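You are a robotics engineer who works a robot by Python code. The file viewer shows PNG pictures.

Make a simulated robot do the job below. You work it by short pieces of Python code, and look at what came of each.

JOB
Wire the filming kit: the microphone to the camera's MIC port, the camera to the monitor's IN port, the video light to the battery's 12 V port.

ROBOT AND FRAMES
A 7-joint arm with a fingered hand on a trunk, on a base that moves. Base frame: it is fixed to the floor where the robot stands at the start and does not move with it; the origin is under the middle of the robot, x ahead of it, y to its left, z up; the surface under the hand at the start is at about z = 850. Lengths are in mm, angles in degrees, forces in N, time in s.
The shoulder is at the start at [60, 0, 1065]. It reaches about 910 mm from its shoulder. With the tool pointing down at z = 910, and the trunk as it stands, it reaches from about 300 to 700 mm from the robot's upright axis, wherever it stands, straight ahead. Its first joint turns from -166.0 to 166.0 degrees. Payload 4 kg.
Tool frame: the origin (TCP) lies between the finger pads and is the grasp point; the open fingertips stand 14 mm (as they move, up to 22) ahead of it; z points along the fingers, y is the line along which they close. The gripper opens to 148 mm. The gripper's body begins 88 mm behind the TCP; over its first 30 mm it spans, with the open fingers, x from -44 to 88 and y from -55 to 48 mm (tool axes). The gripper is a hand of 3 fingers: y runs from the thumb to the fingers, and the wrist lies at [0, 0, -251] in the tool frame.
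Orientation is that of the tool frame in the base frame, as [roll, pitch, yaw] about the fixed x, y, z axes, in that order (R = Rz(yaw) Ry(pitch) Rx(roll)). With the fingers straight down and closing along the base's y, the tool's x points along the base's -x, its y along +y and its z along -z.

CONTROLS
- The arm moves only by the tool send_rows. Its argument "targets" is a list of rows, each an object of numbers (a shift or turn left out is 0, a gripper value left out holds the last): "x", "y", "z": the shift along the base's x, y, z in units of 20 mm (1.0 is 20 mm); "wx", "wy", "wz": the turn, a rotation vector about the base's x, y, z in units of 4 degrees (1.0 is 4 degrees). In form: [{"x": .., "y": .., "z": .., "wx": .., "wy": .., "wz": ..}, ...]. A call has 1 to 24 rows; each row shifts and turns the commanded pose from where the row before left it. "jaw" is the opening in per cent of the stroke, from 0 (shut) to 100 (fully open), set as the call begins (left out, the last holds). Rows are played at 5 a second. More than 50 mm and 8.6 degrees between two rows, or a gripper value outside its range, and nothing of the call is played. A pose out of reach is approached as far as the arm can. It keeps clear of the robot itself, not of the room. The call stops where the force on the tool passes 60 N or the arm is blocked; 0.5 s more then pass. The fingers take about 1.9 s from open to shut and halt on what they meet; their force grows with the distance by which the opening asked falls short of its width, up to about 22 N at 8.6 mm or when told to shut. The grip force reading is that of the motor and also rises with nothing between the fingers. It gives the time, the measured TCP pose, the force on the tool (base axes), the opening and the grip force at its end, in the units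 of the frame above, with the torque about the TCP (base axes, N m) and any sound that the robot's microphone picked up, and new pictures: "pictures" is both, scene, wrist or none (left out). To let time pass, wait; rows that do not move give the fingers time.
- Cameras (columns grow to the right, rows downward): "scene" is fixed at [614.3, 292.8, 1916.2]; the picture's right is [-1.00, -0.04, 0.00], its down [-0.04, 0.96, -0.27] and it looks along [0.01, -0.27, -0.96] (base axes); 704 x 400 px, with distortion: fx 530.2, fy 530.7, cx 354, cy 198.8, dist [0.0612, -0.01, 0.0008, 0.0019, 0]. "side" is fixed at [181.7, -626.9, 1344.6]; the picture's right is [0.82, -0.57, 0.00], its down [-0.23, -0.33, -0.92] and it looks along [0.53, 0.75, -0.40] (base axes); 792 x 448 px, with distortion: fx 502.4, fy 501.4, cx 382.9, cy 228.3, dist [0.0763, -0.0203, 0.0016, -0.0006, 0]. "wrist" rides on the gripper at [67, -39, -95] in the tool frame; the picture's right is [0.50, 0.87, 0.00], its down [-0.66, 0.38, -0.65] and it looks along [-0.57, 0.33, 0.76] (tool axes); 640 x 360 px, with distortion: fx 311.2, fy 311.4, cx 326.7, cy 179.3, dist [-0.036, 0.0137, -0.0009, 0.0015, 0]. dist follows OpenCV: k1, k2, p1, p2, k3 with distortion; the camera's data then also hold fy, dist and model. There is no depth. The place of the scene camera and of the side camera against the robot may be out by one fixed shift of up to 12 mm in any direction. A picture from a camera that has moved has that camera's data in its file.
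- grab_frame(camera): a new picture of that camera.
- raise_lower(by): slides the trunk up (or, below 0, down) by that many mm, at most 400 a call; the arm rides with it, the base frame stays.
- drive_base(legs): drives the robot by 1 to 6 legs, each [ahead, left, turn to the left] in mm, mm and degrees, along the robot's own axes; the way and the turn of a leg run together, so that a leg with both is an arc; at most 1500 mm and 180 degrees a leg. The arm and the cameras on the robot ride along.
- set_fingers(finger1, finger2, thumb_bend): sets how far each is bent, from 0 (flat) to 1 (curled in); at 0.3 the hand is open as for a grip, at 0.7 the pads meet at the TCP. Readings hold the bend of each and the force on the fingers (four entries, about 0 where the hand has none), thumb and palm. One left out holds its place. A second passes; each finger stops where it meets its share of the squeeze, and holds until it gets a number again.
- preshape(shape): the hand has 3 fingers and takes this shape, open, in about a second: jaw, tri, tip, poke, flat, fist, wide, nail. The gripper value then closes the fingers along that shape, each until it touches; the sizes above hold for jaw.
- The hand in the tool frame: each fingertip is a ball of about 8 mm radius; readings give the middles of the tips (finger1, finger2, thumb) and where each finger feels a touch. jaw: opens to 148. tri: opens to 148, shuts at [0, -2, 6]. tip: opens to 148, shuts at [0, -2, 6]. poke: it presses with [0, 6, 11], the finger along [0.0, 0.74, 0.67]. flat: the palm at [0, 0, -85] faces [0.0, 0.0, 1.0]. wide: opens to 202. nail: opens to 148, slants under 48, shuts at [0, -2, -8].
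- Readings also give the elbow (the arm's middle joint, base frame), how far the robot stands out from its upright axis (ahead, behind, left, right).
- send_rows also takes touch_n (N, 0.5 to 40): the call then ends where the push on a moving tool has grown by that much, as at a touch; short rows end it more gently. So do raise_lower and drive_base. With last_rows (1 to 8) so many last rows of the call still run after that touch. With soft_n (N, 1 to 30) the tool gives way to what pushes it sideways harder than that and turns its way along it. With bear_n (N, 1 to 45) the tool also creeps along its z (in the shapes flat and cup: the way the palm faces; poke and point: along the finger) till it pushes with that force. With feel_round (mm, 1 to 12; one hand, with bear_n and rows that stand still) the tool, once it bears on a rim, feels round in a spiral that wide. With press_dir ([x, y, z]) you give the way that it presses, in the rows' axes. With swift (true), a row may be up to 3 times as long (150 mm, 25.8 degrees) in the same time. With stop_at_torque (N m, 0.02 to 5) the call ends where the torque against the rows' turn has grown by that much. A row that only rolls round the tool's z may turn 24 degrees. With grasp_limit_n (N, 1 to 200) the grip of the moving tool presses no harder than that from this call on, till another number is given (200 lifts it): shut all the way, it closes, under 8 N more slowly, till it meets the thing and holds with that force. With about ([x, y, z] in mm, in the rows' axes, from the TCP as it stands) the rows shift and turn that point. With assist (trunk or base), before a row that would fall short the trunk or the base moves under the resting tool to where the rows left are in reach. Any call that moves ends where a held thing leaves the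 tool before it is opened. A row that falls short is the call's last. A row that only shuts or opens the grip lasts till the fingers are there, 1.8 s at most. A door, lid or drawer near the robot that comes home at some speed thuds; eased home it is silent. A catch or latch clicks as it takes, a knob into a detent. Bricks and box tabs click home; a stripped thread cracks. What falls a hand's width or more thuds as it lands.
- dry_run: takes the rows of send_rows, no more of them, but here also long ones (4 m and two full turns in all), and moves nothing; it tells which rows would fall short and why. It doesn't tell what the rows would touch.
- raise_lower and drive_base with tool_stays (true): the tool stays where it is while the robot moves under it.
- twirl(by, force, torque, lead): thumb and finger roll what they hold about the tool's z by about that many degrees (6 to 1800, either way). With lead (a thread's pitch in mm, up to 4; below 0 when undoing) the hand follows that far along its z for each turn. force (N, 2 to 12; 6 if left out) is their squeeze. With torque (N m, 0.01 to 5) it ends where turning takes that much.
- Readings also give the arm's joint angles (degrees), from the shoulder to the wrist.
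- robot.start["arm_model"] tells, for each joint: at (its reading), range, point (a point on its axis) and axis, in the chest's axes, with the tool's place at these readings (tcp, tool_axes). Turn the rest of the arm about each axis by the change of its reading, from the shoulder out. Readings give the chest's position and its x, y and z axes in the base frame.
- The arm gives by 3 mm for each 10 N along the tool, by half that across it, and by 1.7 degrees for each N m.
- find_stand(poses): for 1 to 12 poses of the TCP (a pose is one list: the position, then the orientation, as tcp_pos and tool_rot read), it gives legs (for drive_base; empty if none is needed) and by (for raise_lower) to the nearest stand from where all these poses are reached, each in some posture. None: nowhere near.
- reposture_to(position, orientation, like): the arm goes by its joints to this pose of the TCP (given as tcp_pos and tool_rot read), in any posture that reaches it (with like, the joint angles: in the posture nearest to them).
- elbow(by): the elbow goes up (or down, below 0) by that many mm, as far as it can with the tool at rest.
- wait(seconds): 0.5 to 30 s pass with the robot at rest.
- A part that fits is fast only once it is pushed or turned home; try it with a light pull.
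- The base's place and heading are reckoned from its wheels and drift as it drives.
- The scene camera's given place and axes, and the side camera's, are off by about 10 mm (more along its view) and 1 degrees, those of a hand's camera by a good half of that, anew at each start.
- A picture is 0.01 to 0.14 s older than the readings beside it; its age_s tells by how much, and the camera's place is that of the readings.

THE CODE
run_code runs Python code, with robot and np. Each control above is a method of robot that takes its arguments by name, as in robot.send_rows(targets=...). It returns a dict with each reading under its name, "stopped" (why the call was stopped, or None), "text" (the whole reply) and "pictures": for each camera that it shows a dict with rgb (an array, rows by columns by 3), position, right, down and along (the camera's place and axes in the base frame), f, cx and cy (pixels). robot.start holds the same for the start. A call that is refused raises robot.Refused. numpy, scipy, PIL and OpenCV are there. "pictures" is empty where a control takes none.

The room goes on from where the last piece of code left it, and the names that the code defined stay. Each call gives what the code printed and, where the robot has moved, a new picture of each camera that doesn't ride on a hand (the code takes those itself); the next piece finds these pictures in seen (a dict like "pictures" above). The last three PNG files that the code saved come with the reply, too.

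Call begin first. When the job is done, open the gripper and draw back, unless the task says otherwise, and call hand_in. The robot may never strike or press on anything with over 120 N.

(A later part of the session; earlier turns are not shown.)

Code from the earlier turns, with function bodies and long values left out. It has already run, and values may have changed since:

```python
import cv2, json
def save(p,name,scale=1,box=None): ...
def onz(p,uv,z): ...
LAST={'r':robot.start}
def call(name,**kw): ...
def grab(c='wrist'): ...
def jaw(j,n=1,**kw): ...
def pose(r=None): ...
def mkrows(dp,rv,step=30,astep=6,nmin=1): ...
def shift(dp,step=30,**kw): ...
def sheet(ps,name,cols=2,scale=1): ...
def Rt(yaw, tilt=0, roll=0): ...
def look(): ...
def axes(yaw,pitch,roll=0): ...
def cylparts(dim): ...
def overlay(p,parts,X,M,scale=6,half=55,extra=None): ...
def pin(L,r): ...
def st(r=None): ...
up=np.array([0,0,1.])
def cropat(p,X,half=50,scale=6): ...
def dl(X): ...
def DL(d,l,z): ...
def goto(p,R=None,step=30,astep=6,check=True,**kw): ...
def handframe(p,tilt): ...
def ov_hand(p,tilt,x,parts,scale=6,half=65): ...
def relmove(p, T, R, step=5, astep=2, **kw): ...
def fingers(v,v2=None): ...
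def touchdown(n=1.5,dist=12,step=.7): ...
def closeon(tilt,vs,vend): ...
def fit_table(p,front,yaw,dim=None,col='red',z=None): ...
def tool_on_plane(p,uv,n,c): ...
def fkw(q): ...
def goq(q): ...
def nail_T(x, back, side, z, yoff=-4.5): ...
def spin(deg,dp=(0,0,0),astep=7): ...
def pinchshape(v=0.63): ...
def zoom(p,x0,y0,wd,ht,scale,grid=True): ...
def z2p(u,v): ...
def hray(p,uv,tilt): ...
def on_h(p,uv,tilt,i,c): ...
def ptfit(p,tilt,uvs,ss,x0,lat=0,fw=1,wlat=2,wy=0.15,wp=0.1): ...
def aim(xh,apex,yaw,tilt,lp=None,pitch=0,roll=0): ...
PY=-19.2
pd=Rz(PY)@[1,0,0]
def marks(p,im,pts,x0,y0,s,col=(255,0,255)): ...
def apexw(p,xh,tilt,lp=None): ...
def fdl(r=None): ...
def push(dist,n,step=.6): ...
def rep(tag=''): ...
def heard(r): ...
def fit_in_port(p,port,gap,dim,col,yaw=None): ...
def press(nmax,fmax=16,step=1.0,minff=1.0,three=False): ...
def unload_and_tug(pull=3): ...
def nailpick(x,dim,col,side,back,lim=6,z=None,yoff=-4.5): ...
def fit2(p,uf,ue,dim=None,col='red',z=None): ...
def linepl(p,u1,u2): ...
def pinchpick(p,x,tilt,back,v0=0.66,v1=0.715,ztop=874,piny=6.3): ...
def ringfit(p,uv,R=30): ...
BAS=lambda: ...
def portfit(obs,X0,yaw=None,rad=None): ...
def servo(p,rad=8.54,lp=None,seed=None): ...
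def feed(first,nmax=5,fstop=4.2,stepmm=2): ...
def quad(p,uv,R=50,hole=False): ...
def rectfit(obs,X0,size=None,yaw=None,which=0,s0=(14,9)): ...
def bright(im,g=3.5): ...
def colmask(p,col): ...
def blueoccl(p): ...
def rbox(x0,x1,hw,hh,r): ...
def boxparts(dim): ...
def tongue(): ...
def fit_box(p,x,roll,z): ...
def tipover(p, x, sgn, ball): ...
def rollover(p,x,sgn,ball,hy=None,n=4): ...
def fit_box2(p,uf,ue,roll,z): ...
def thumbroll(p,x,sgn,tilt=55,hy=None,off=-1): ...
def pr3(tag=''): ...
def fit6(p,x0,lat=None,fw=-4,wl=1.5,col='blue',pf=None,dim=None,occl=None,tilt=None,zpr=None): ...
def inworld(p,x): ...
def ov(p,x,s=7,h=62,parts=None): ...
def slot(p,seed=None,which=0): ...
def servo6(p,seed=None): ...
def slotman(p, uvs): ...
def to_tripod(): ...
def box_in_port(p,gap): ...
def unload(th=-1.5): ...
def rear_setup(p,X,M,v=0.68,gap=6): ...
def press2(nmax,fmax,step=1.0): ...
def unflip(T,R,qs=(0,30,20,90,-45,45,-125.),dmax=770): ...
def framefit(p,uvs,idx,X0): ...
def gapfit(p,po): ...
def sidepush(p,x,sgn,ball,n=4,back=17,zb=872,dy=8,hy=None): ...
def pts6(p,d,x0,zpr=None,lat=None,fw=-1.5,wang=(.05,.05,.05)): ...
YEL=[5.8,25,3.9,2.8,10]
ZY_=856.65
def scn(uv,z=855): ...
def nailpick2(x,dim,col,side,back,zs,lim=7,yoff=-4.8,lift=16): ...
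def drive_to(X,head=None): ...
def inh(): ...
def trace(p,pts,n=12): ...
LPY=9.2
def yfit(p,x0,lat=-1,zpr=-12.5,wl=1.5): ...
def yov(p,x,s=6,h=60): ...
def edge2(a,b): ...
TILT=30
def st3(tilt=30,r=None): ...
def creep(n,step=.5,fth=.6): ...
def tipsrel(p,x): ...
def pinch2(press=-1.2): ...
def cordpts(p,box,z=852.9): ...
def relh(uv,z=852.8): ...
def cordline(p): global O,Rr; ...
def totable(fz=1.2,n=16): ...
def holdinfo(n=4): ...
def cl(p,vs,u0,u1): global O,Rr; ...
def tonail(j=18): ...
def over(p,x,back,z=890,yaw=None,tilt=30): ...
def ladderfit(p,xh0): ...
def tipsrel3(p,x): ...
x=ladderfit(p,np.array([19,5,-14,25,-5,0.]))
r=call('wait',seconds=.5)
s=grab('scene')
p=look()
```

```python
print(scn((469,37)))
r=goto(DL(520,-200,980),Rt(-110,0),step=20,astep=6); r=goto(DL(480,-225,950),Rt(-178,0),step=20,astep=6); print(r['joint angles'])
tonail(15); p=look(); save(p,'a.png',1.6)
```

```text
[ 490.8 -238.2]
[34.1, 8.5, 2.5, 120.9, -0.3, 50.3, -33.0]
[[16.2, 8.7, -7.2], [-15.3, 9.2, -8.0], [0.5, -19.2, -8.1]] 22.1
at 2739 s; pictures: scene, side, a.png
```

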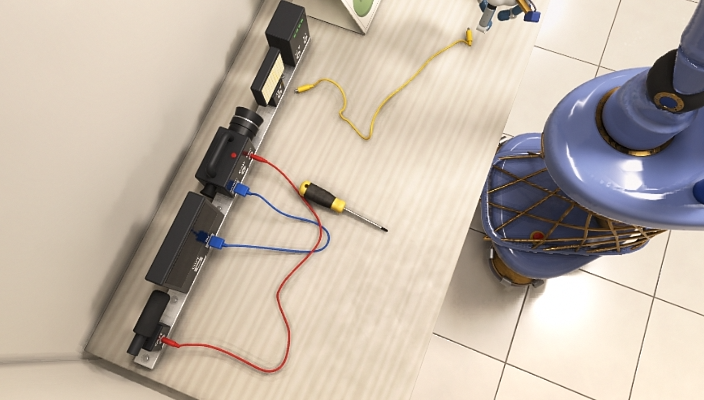

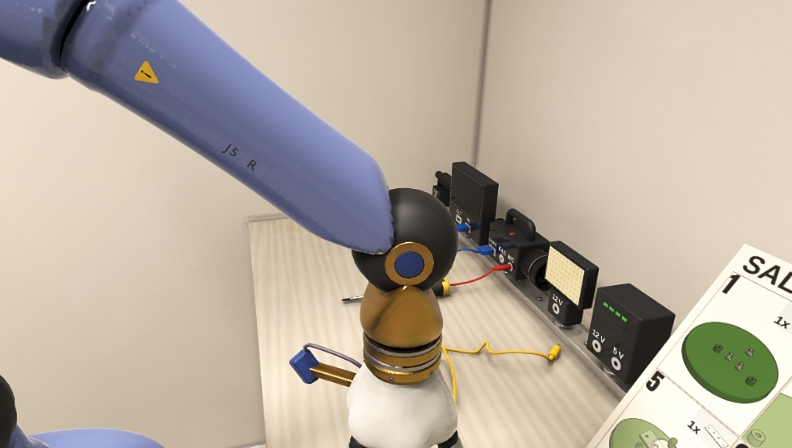

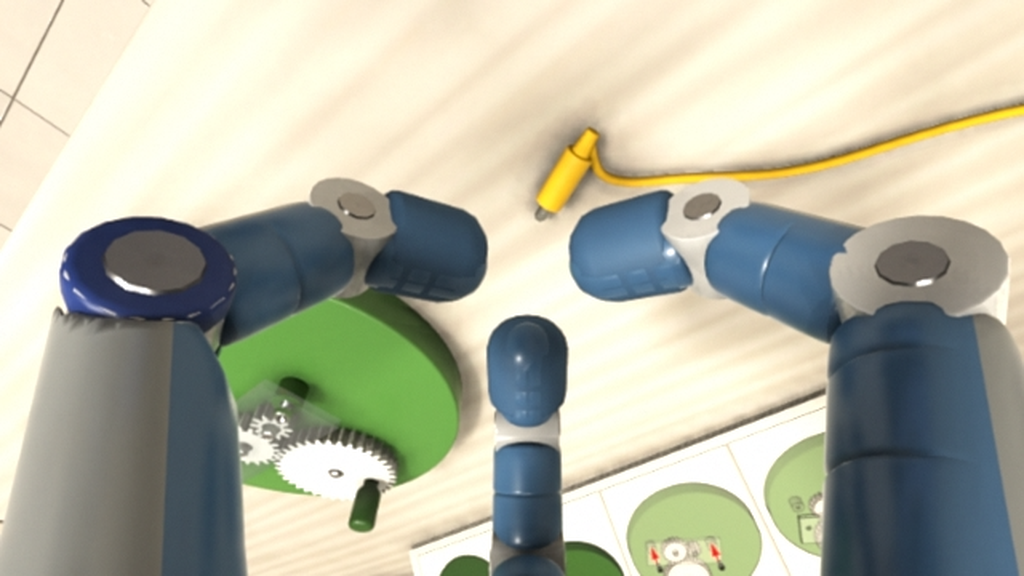

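```python
F_=onz(p,(550/1.6,200/1.6),ZY_); B_=onz(p,(593/1.6,132/1.6),ZY_); d_=F_-B_; yw=np.degrees(np.arctan2(d_[1],d_[0]))
x=fit_table(p,F_,yw,YEL,'yellow',ZY_); print(x,dl(x[:3]))
r=jaw(14,3)
T,R=nail_T(x,13,-1,850.85+26,-4.0); r=goto(T,R,step=10,astep=3); r=call('wait',seconds=.5); p=look()
x=fit_table(p,x,x[3],YEL,'yellow',ZY_); print(x)
ima=overlay(p,cylparts(YEL),x[:3],axes(*x[3:5]),3,110)
T,R=nail_T(x,14,-1,850.85+12,-4.0); r=relmove(p,T,R)
r=touchdown(3,16,.8); st()
p=look(); sheet([ima,cropat(p,p['tcpc'],110,3)],'a.png')
```

```text
[ 404.4 -400.9  856.7  -85.6   -0.2] [ 515.  -242.9  856.7]
[ 403.7 -399.5  856.7  -85.5   -0.9]
t 2748.3 tcp [410.0, -384.5, 848.4] F [-0.1, 0.5, 1.0] T [0.01, -0.02, 0.02] ff [0.4, 0.2, 0.0, 0.1, 0.3, 0.0] tips [[16.2, 8.7, -7.2], [-15.3, 9.2, -8.0]] bend [0.7, 0.7, 0.58] stopped in row 19: the force on the tool changed by as much as was asked; the commanded pose now lies on the row's line, as far along as the tool got
   > touch: [[16.0, 9.5, -0.2], -, [0.1, -16.4, -1.6]]
crop origin 218 62 scale 3
at 2748 s; pictures: scene, side, a.png
```

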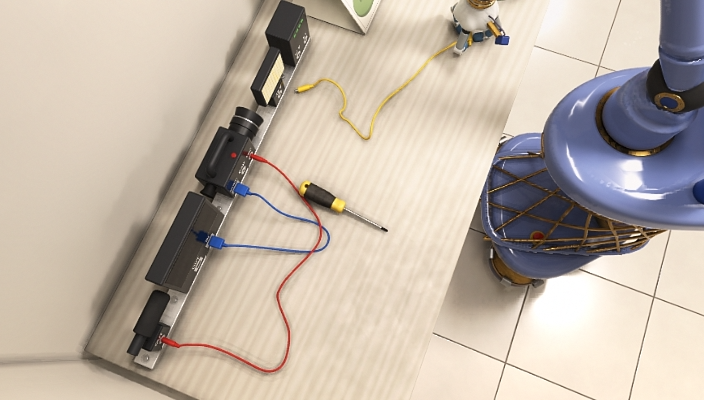

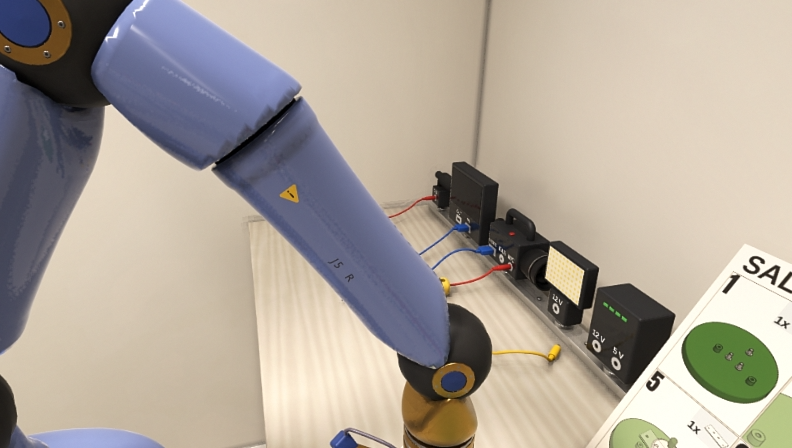

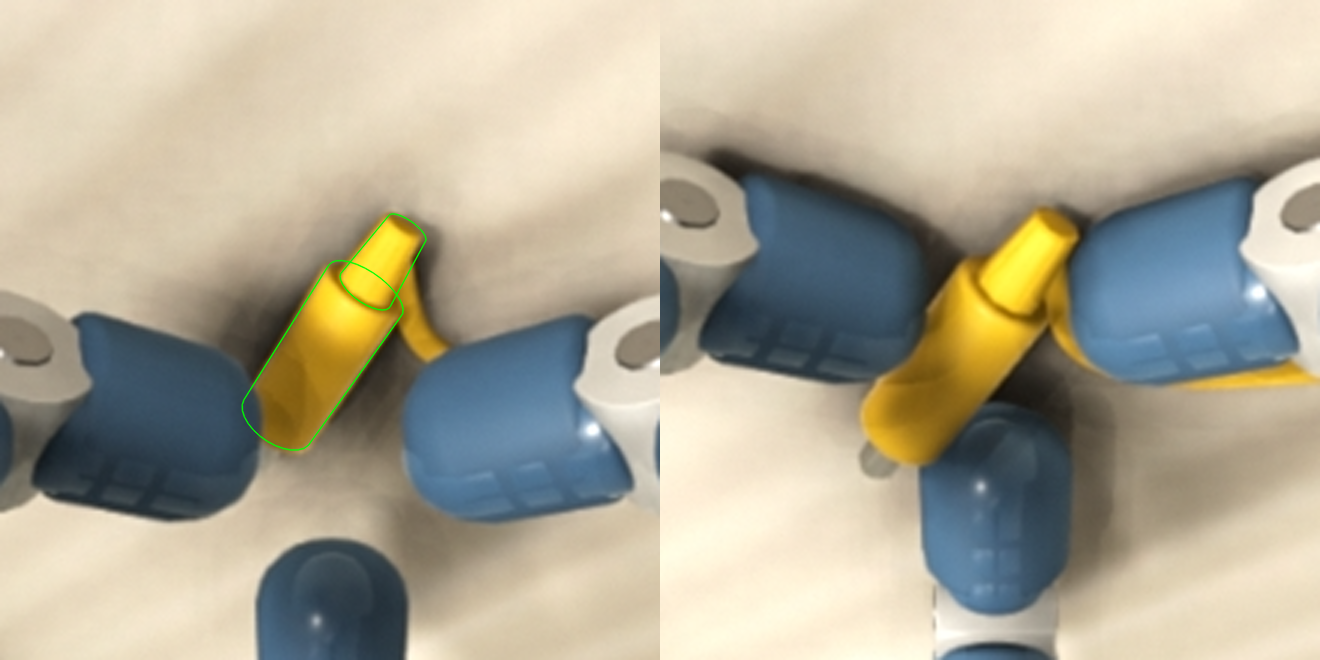

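```python
a_=axes(x[3],0)[:,0]
r=call('send_rows',targets=mkrows(1.5*a_,[0,0,0],1)+[{}]*9,jaw=0,grasp_limit_n=7,bear_n=3); st()
r=shift([0,0,14],step=7); r=call('wait',seconds=1); st(); print(r['fingertips'],r['width'],r['grip_force'])
p=look(); save(cropat(p,p['tcpc'],110,4),'a.png')
```

```text
t 2751.1 tcp [409.3, -385.0, 848.1] F [-0.13, 0.56, 2.44] T [0.01, 0.03, -0.01] ff [5.0, 3.8, 0.1, 0.1, 8.8, 0.1] tips [[11.2, 8.0, -8.4], [-10.3, 7.6, -10.2]] bend [0.73, 0.73, 0.59] 
   > touch: [[7.8, 3.1, -7.8], [-9.7, 0.5, -8.3], [-0.7, -9.9, -6.7]]
t 2753.0 tcp [408.6, -384.4, 861.5] F [-0.1, -0.06, -0.06] T [0.0, 0.01, 0.01] ff [4.4, 3.6, 0.0, 0.1, 6.7, 0.0] tips [[11.2, 8.0, -8.4], [-10.3, 7.6, -10.2]] bend [0.73, 0.73, 0.59] 
   > touch: [[8.0, 3.0, -8.9], [-8.7, 0.3, -7.3], [-0.6, -9.1, -6.5]]
[[11.2, 8.0, -8.4], [-10.3, 7.6, -10.2], [0.1, -15.6, -8.6]] 13.5 6.9
crop origin 218 62 scale 4
at 2753 s; pictures: scene, side, a.png
```

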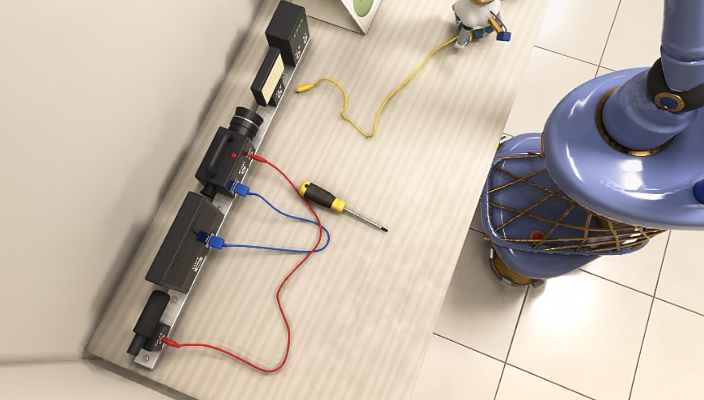

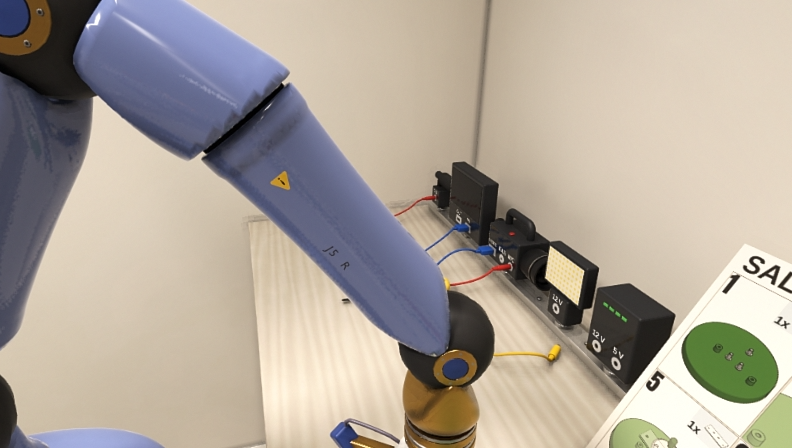

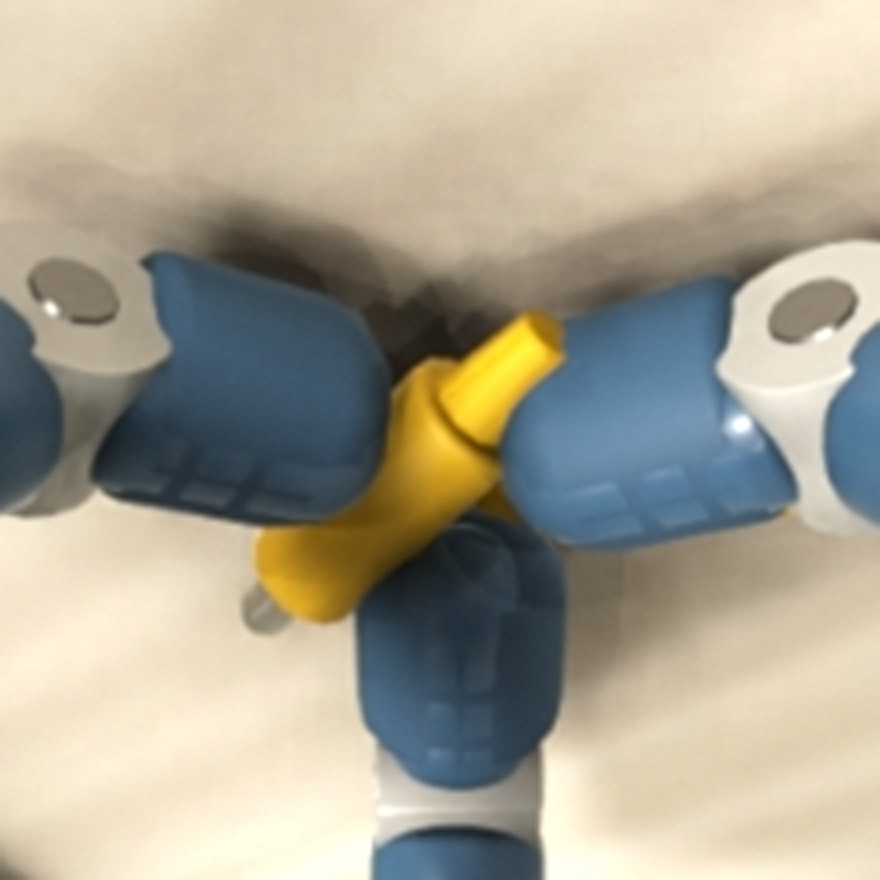

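```python
R1=pose()[1]
for d,l in [(560,-200),(610,-160),(640,-115)]:
    r=goto(DL(d,l,866),R1,step=5,astep=3); st()
r=touchdown(1.5,18,.8)
if not r['stopped']: r=touchdown(1.5,5,.6)
r=jaw(18,6); r=call('wait',seconds=.5); r=shift([0,0,22],step=5); r=shift(-30*pd+70*up,step=15); r=call('wait',seconds=.5)
p=look(); save(p,'a.png',1.5); s=grab('scene'); save(s,'b.png',3.2,box=(250,10,530,190))
```

```text
t 2755.4 tcp [461.7, -375.5, 865.1] F [0.0, 0.1, -0.4] T [0.01, 0.01, 0.01] ff [4.3, 3.6, 0.1, 0.1, 6.8, 0.0] tips [[11.2, 8.0, -8.4], [-10.3, 7.6, -10.2]] bend [0.73, 0.73, 0.59] 
   > touch: [[8.6, 3.2, -7.5], [-9.2, 1.3, -6.5], [-0.4, -8.6, -7.1]]
t 2758.5 tcp [522.0, -354.9, 867.0] F [0.2, 0.2, 0.1] T [-0.01, 0.03, 0.02] ff [4.1, 3.6, 0.1, 0.0, 6.7, 0.0] tips [[11.2, 8.0, -8.4], [-10.3, 7.6, -10.2]] bend [0.73, 0.73, 0.59] 
   > touch: [[7.8, 2.5, -7.7], [-9.3, 1.1, -6.0], [-0.9, -10.0, -7.0]]
t 2760.9 tcp [564.8, -322.8, 865.7] F [0.1, 0.0, -0.9] T [0.0, 0.01, 0.0] ff [4.0, 3.7, 0.0, 0.0, 6.8, 0.1] tips [[9.5, 8.6, -8.5], [-10.3, 7.6, -10.2]] bend [0.73, 0.73, 0.59] 
   > touch: [[8.3, 2.3, -8.0], [-8.6, 0.5, -5.9], [-1.0, -10.0, -7.1]]
at 2772 s; pictures: scene, side, a.png, b.png
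```

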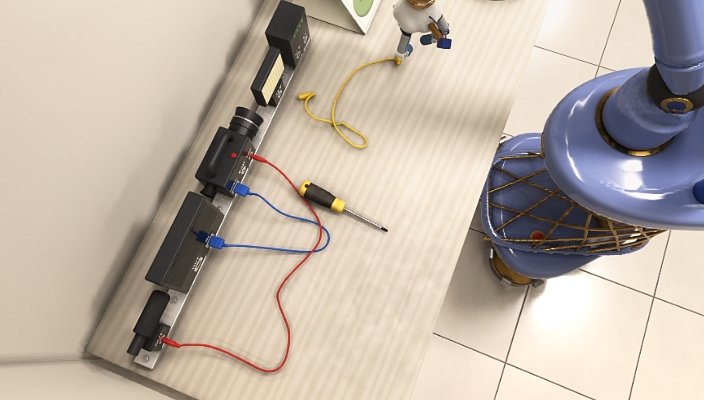

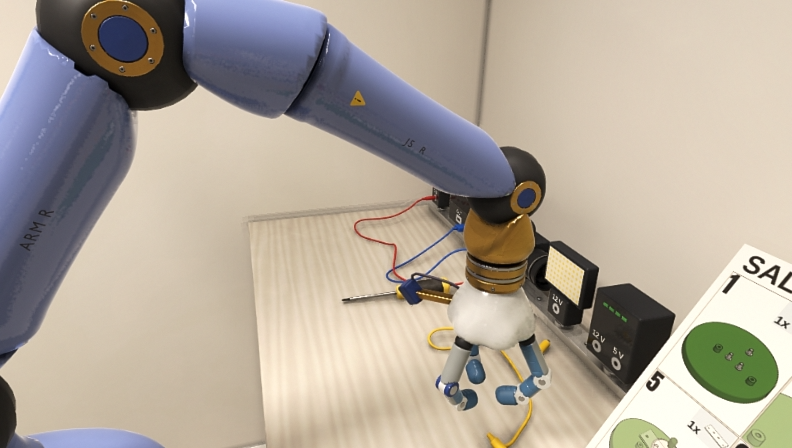

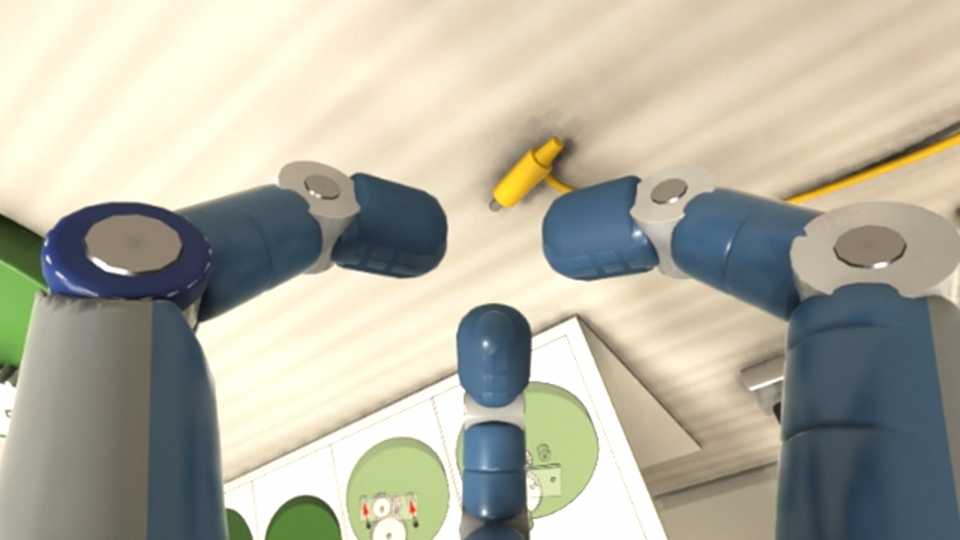

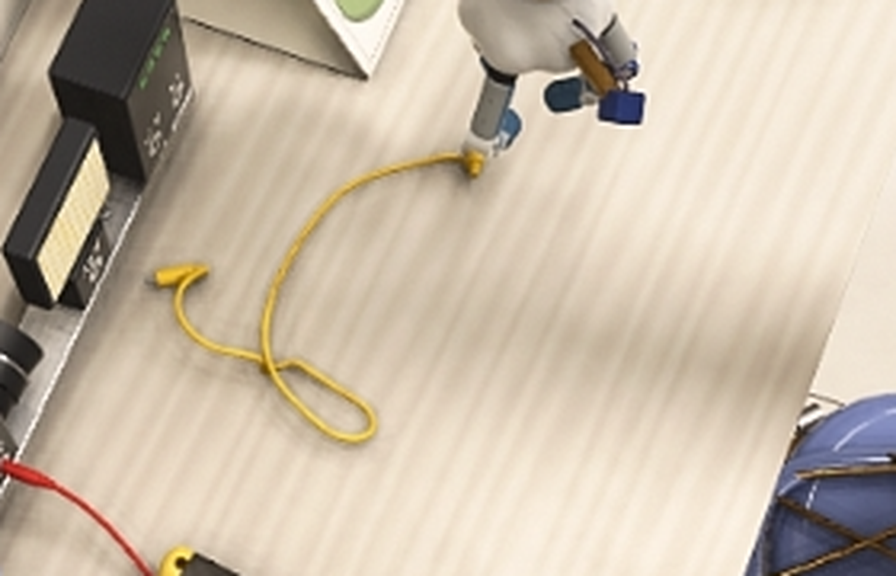

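```python
r=goto(DL(640,-40,975),Rt(-100,0),step=20,astep=6); r=goto(DL(690,20,960),Rt(PY,25),step=20,astep=6)
r=call('preshape',shape='tip'); r=call('send_rows',targets=[{}],grasp_limit_n=200)
r=call('set_fingers',finger1=0.63,finger2=0.63,thumb_bend=0.6); r=call('wait',seconds=1.5); print(r['fingertips'])
r=call('send_rows',targets=[{}],grasp_limit_n=14)
r=goto(DL(755,30,915),Rt(PY+10,35),step=10,astep=4); r=call('wait',seconds=.5); p=look(); save(p,'a.png',1.6)
```

```text
[[19.0, 11.0, 5.6], [-17.9, 10.8, 6.0], [0.6, -27.6, 6.1]]
at 2785 s; pictures: scene, side, a.png
```

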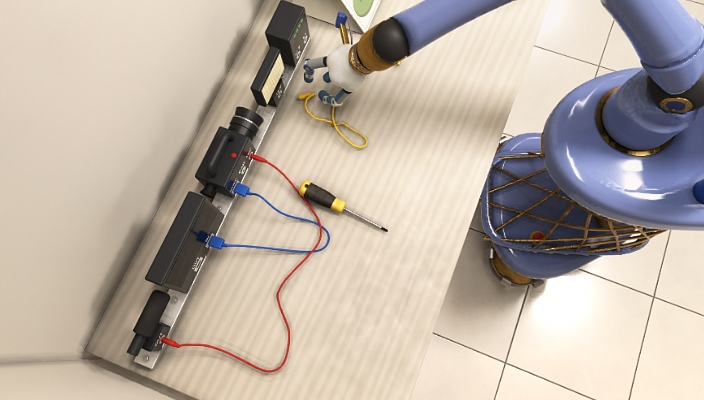

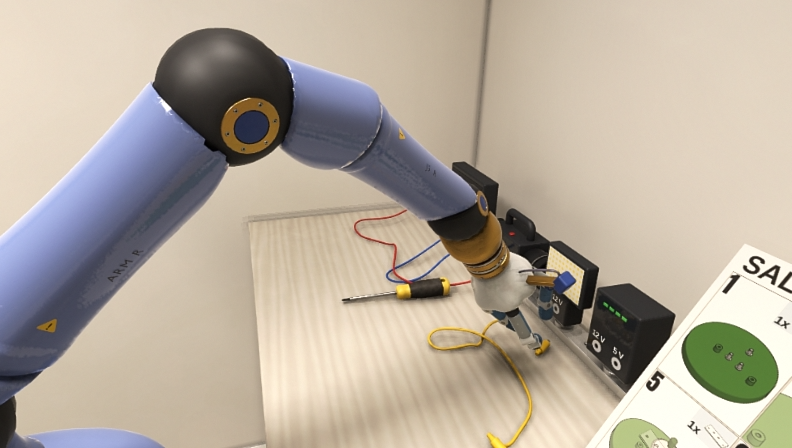

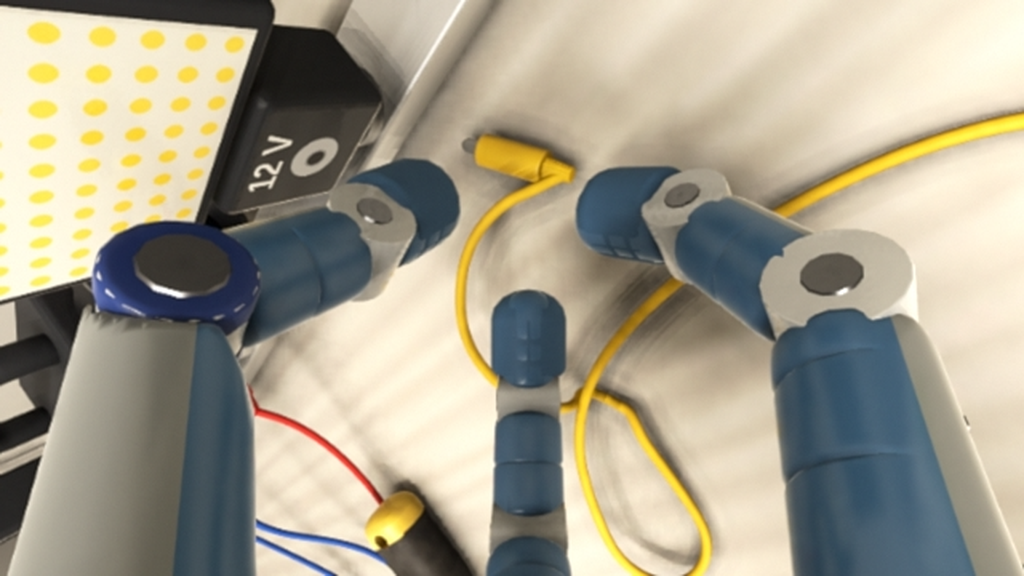

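```python
for uv in [(520,195),(475,235),(460,300),(490,378),(590,400),(625,410),(670,470),(705,540),(690,575),(620,555),(580,460)]:
    print(uv,dl(onz(p,(uv[0]/1.6,uv[1]/1.6),854)))
C_=dl(onz(p,(645/1.6,520/1.6),854)); print(C_)
r=fingers(0.695)
r=goto(DL(C_[0]-5,C_[1],905),Rt(PY-10,20),step=12,astep=4); r=call('wait',seconds=.5); p=look(); save(p,'a.png',1.5)
```

```text
(520, 195) [784.9  51.9 854. ]
(475, 235) [786.5  79.6 854. ]
(460, 300) [771.4 107.6 854. ]
(490, 378) [736.5 121.6 854. ]
(590, 400) [706.9  83.8 854. ]
(625, 410) [697.2  73.2 854. ]
(670, 470) [668.8  73.5 854. ]
(705, 540) [637.6  80.6 854. ]
(690, 575) [624.2  97.8 854. ]
(620, 555) [640.2 123.4 854. ]
(580, 460) [686.4 107.9 854. ]
[652.5  99.2 854. ]
at 2789 s; pictures: scene, side, a.png
```

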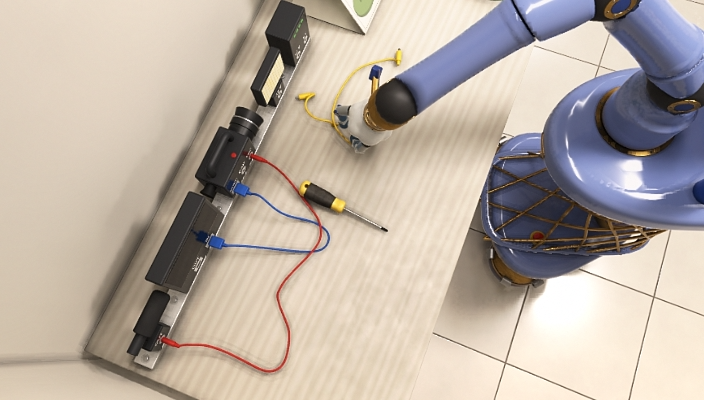

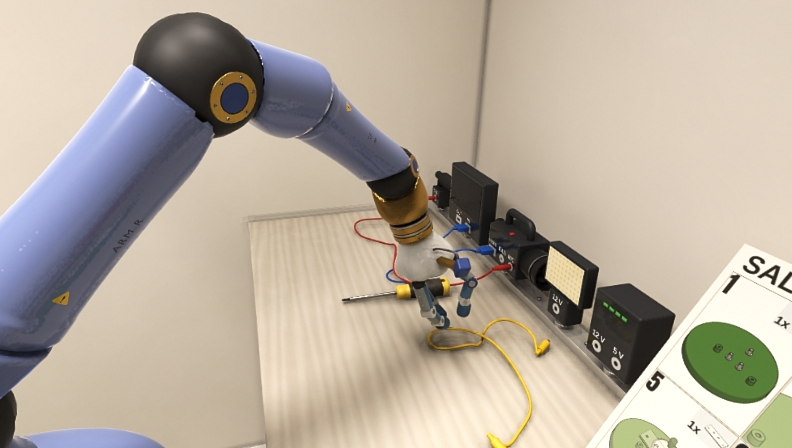

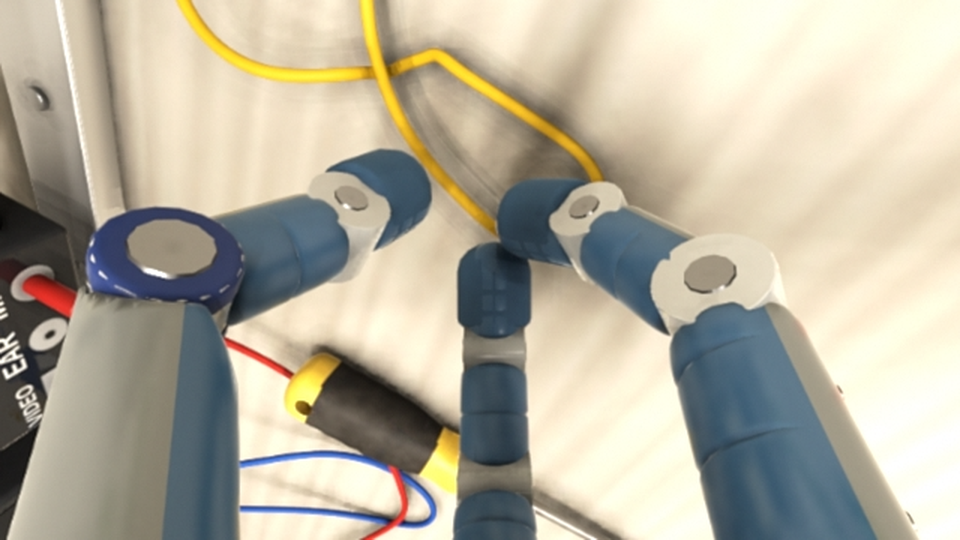

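```python
r=goto(DL(660,92,876),Rt(PY-10,20),step=6); r=touchdown(1,12,.6); r=call('wait',seconds=.5); st3(20)
if r['mean force'][2]>.8: r=shift([0,0,.5])
ims=[]
for k in range(2):
    r=shift(-35*pd,step=4); r=call('wait',seconds=.5); st3(20); s=grab('scene'); ims.append(cv2.resize(s['rgb'][30:170,270:430],None,fx=4,fy=4,interpolation=cv2.INTER_CUBIC))
sheet(ims,'a.png')
```

```text
z 867.5 F [-0.12, 0.0, 0.94] ff [0.1, 0.1] sep 17.0 tips [-2.2 -7.7 -6.5] [-2.4  9.3 -7.4]  
z 867.9 F [0.51, -0.01, 0.16] ff [0.1, 0.1] sep 17.0 tips [-2.2 -7.7 -6.5] [-2.4  9.3 -7.4]  
z 867.9 F [0.06, 0.11, 0.3] ff [0.0, 0.1] sep 17.0 tips [-2.2 -7.7 -6.5] [-2.4  9.3 -7.4]
at 2801 s; pictures: scene, side, a.png
```

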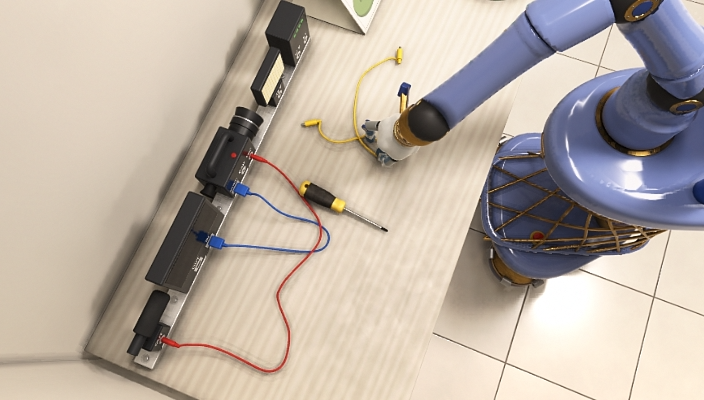

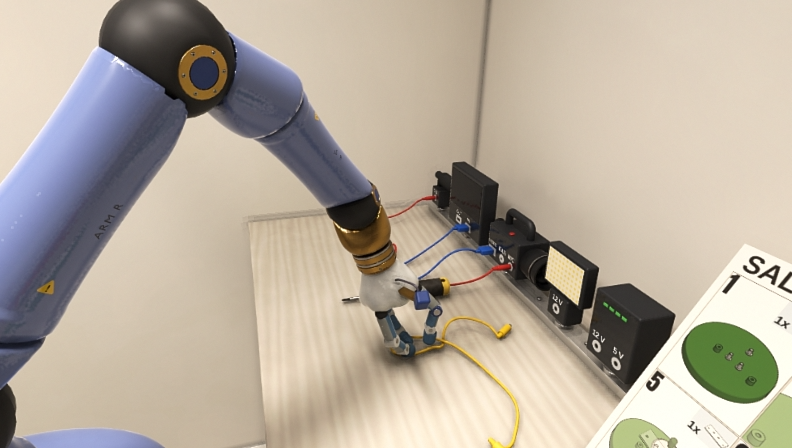

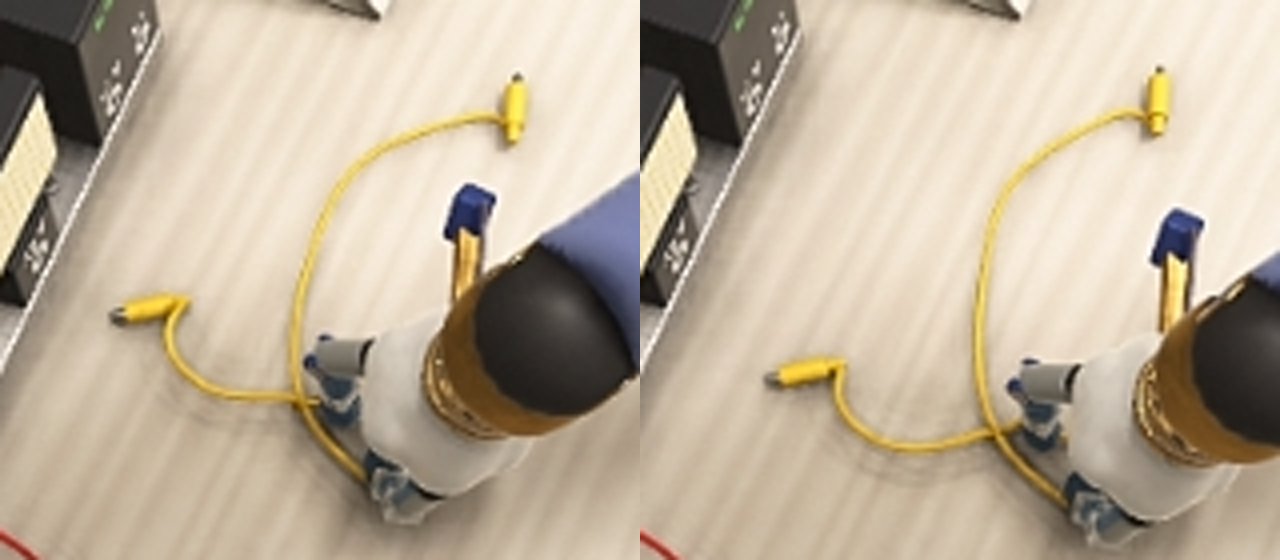

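```python
r=shift(8*pd); r=shift([0,0,45],step=8); r=fingers(0.63)
print(scn((310,124)))
r=goto(DL(725,85,915),Rt(PY+20,35),step=10,astep=4); r=call('wait',seconds=.5); p=look(); save(p,'a.png',1.5)
```

```text
[741.   87.7]
at 2808 s; pictures: scene, side, a.png
```

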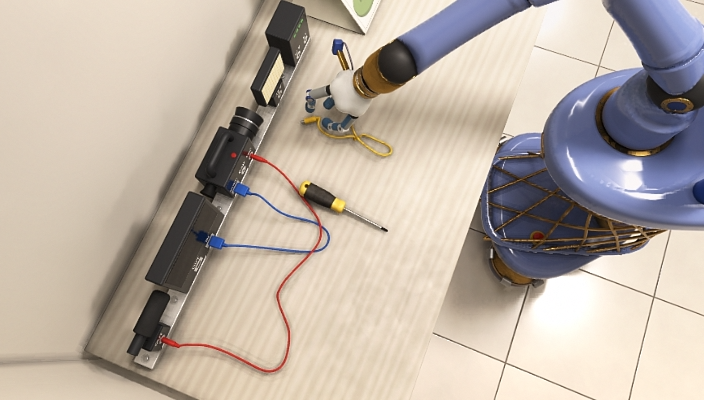

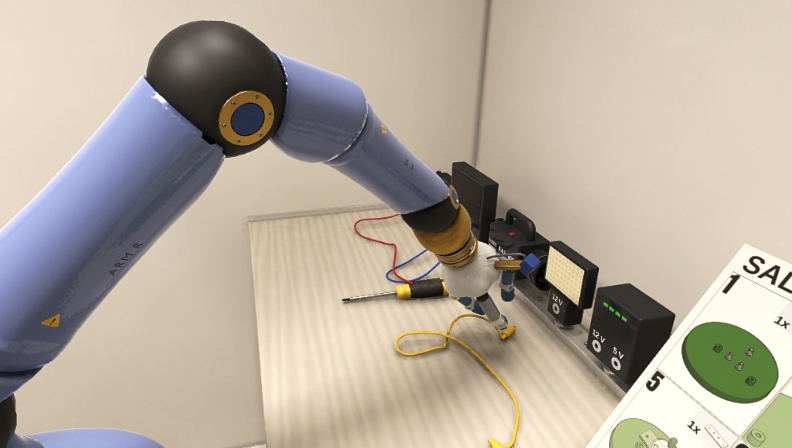

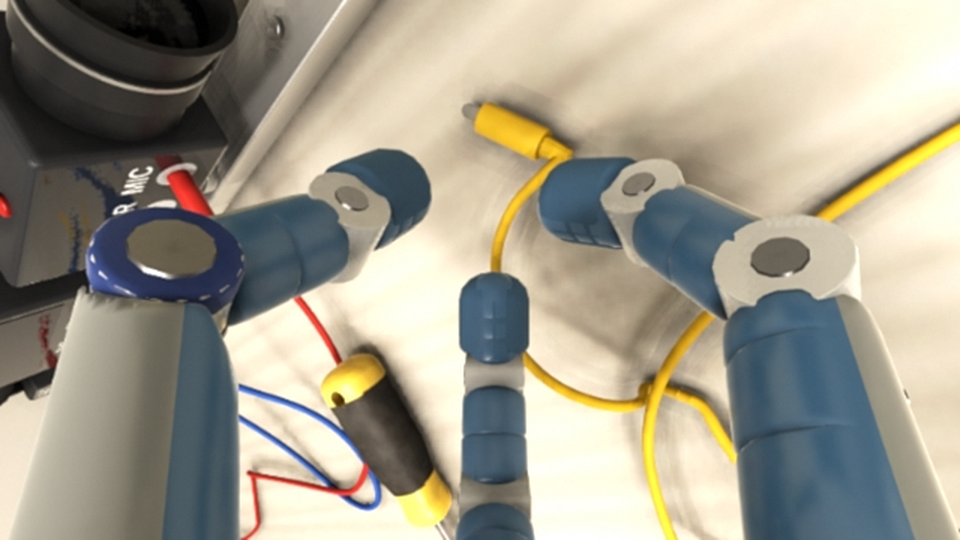

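```python
F_=onz(p,(485/1.5,118/1.5),ZY_); B_=onz(p,(568/1.5,156/1.5),ZY_); d_=F_-B_; yw=np.degrees(np.arctan2(d_[1],d_[0]))
x=fit_table(p,F_,yw,YEL,'yellow',ZY_); print(x,dl(x[:3]))
p,x=over(p,x,15,893,tilt=35); p,x=over(p,x,15,878,tilt=35)
ims=[overlay(p,cylparts(YEL)+pin(LPY,2.75),x[:3],axes(*x[3:5]),3,110)]
r=shift([0,0,-5]-2*axes(x[3],0)[:,0],step=2); r=fingers(0.664); r=totable(.8)
r=fingers(0.69); st3(35)
for dz in (1,1,1.5): r=shift([0,0,dz],step=1.5)
tp,tt=holdinfo(2)
p=look(); lat=tp[:,1].mean()
xh=yfit(p,np.array([16,lat,-14,0,-5,0.]),lat=lat,zpr=-12.5); print(xh, dl(apexw(p,xh,TILT,LPY)))
ims.append(yov(p,xh,3,110)); sheet(ims,'a.png')
```

```text
[ 760.5 -163.   856.6   16.7    0. ] [771.3 100.2 856.6]
plug [ 760.8 -163.8  856.7   16.3   -0.5] [771.9  99.6 856.7] tips [[-17.4, -16.3, 24.1], [-16.9, 18.4, 24.5]]
plug [ 761.3 -168.5  856.7   16.4   -0.1] [773.9  95.3 856.7] tips [[-17.5, -12.7, 9.1], [-16.7, 22.0, 9.7]]
z 868.9 F [-0.27, -0.23, 1.18] ff [1.2, 0.6] sep 25.8 tips [ -2.9 -13.2  -8.5] [ -2.6  12.6 -10.1] touch-tip [ 0.7  4.7 -9.2] [ 1.3 -4.2 -6.2] -  
z 869.0 F [-0.25, -0.03, 1.71] ff [5.4, 5.8] sep 22.0 tips [  0.6 -11.   -8.7] [ 0.6 11.  -9.1] touch-tip [-0.5  6.5 -2.1] [ 1.1 -4.9 -1.6] -  
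tips [[-0.1, -11.0, -8.7], [-0.2, 11.0, -9.1]] touch [[-1.1, -5.3, -11.0], [-0.1, 4.9, -11.9]] diff [[-1.0, 5.6, -2.3], [0.1, -6.1, -2.8]] gap 10.2 ff [5.0, 5.2]
[ 11.6  -0.5 -15.3   5.7 -10.6   0. ] [776.3 102.1 857. ]
at 2823 s; pictures: scene, side, a.png
```

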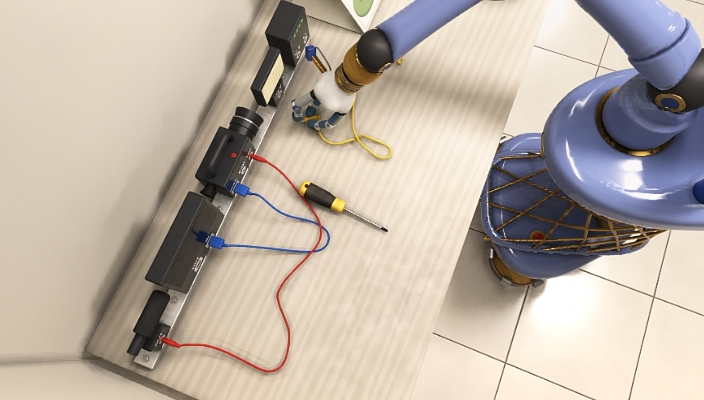

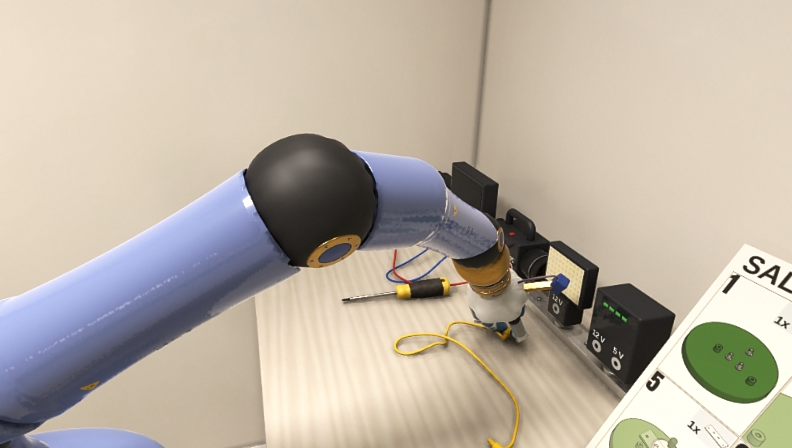

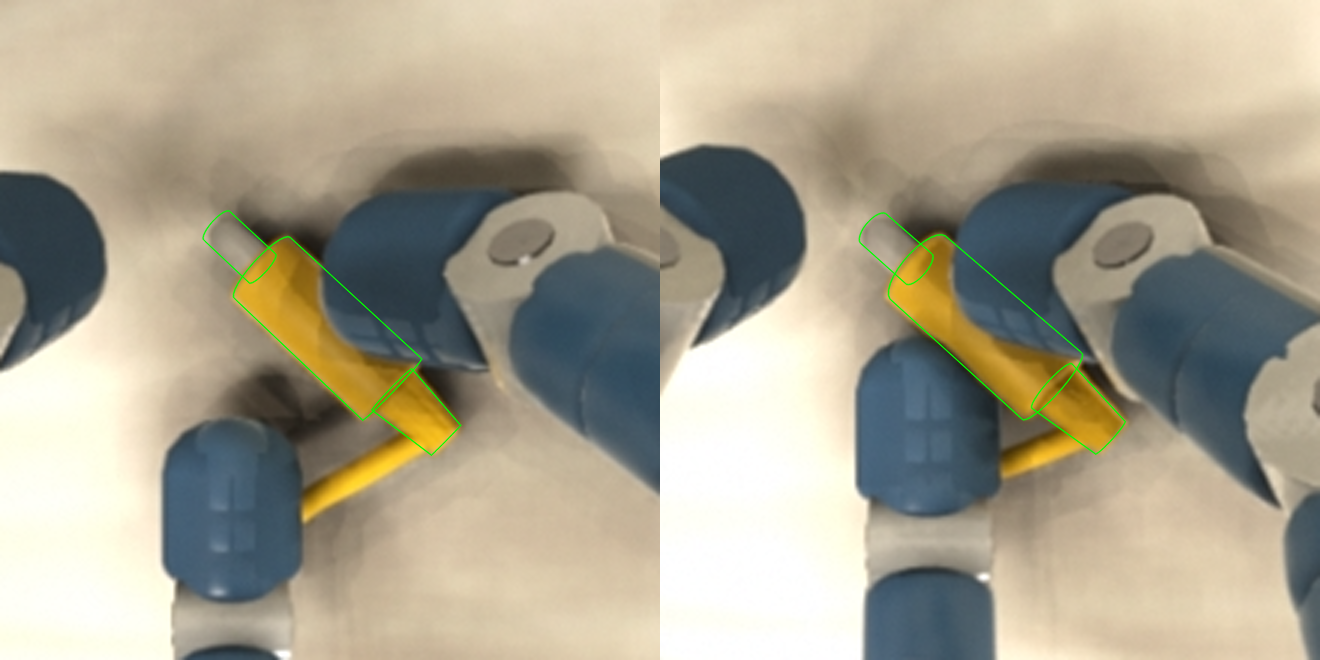

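```python
z0=pose()[0][2]
for d,l,yw in [(765,60,20),(778,20,5),(786,-5,-5),(775,18,-5)]:
    try: r=goto(DL(d,l,872.0),Rt(PY+yw,35),step=3,astep=2)
    except RuntimeError as e: print(e); break
    st3(35)
r=fingers(0.66); r=shift([0,0,7],step=2); r=fingers(0.635); r=call('wait',seconds=.5); p=look(); save(p,'a.png',1.5)
```

```text
z 872.2 F [0.2, -0.1, 0.7] ff [4.9, 5.2] sep 22.0 tips [  0.6 -11.   -8.7] [ 0.6 11.  -9.1] touch-tip [-1.3  4.9 -2.7] [ 0.5 -5.6 -2.2] -  
z 871.5 F [-0.4, 0.1, 0.1] ff [5.0, 5.2] sep 22.2 tips [  0.6 -11.   -8.7] [-0.1 11.2 -9.7] touch-tip [-0.7  4.4 -2.9] [ 1.4 -5.9 -1.8] -  
z 872.3 F [0.0, -1.2, -0.3] ff [5.0, 5.1] sep 22.2 tips [  0.6 -11.   -8.7] [-0.1 11.2 -9.7] touch-tip [-1.6  4.8 -2.8] [ 1.1 -5.4 -2.3] -  
z 872.0 F [-0.3, -0.2, 0.1] ff [5.0, 5.1] sep 22.2 tips [  0.6 -11.   -8.7] [-0.1 11.2 -9.7] touch-tip [-1.3  5.5 -2.7] [ 0.9 -6.3 -1.9] -
at 2837 s; pictures: scene, side, a.png
```

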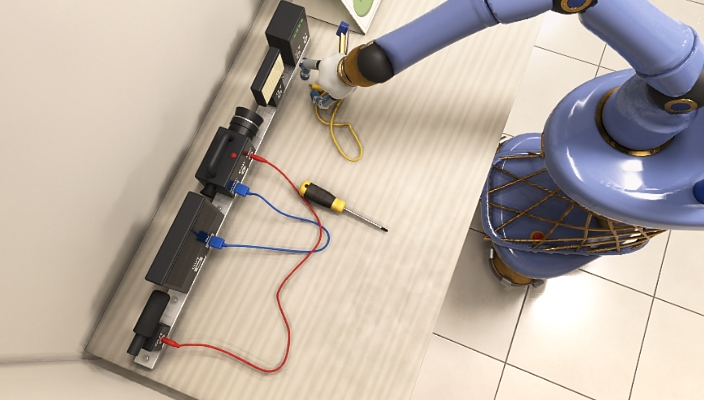

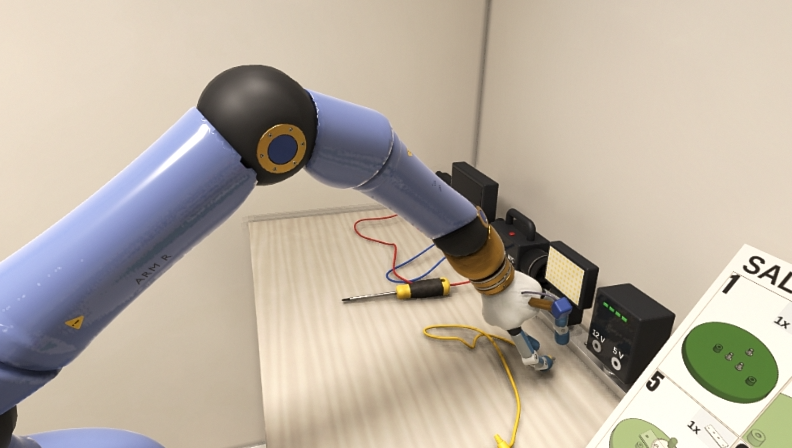

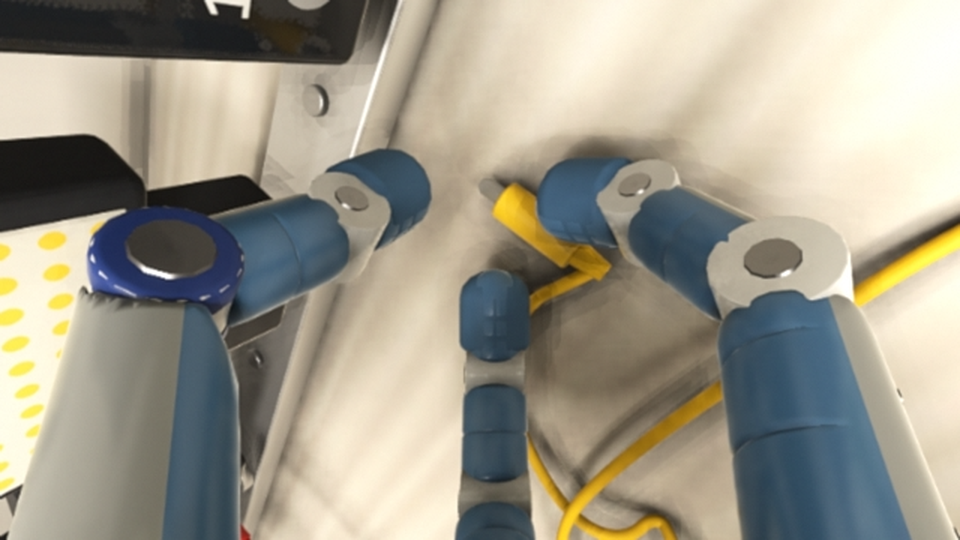

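```python
O,Rr=handframe(p,30); x=fit_table(p,DL(787,18,ZY_),PY,YEL,'yellow',ZY_); print(x,dl(x[:3]))
p,x=over(p,x,17,876,tilt=35)
r=shift([0,0,-3]-2*axes(x[3],0)[:,0],step=2); r=fingers(0.664); r=totable(.8)
r=fingers(0.69); st3(35)
for dz in (1,1,2,3): r=shift([0,0,dz],step=1.5)
tp,tt=holdinfo(2)
p=look(); lat=tp[:,1].mean()
xh=yfit(p,np.array([16,lat,-14,0,-5,0.]),lat=lat,zpr=-12.5); print(xh, dl(apexw(p,xh,TILT,LPY)))
ims=[yov(p,xh,3,110)]
Rg=Rt(PY-xh[3]*.5,57); Hd=Rg@Rt(0,30).T; T=DL(825,19,877)-Hd@(xh[:3]+LPY*axes(xh[3],xh[4])[:,0]); print(dl(T))
r=relmove(p,T,Rg,step=2,astep=1.5); r=call('wait',seconds=.5); st3(57); p=look()
xh=yfit(p,xh,lat=lat,zpr=-12.5); print(xh, dl(apexw(p,xh,TILT,LPY)),inworld(p,xh)[2])
ims.append(yov(p,xh,3,110)); sheet(ims,'a.png')
```

```text
[ 749.2 -250.4  856.8  -17.    -0.8] [789.8  14.1 856.8]
plug [ 748.6 -250.1  856.8  -16.3   -1.2] [789.2  14.1 856.8] tips [[-20.4, -18.1, 9.0], [-19.7, 17.6, 8.9]]
z 867.8 F [-0.48, 0.17, 1.86] ff [1.7, 0.3] sep 26.0 tips [ -3.  -12.6  -9.6] [-3.9 13.4 -8.4] touch-tip [ 0.6  3.  -7.3] - -  
z 868.7 F [-0.57, 0.23, 2.9] ff [7.6, 7.2] sep 22.8 tips [ -0.3 -11.6 -10. ] [-0.7 11.2 -9.1] touch-tip [-0.7  5.5 -1.6] [ 0.4 -5.3 -3.3] -  
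tips [[-2.7, -9.5, -10.9], [-3.1, 10.5, -11.7]] touch [[-4.0, -4.7, -13.1], [-2.2, 6.1, -12.9]] diff [[-1.3, 4.8, -2.2], [0.9, -4.4, -1.1]] gap 10.8 ff [6.5, 6.4]
[ 15.6   1.4 -16.7   9.3 -12.3   0. ] [798.6  15.5 858.7]
[794.6  18.5 882.5]
z 882.9 F [0.12, -0.11, -0.2] ff [6.3, 6.2] sep 20.0 tips [  2.5  -9.5 -11. ] [  2.5  10.5 -11.9] touch-tip [ 0.2  4.8 -2.4] [ 0.5 -4.3 -0.5] -  
[ 15.5  -0.3 -14.6   4.5  -6.2   0. ] [820.8  20.  881.7] [-19.2  20.6  -2.1]
at 2857 s; pictures: scene, side, a.png
```

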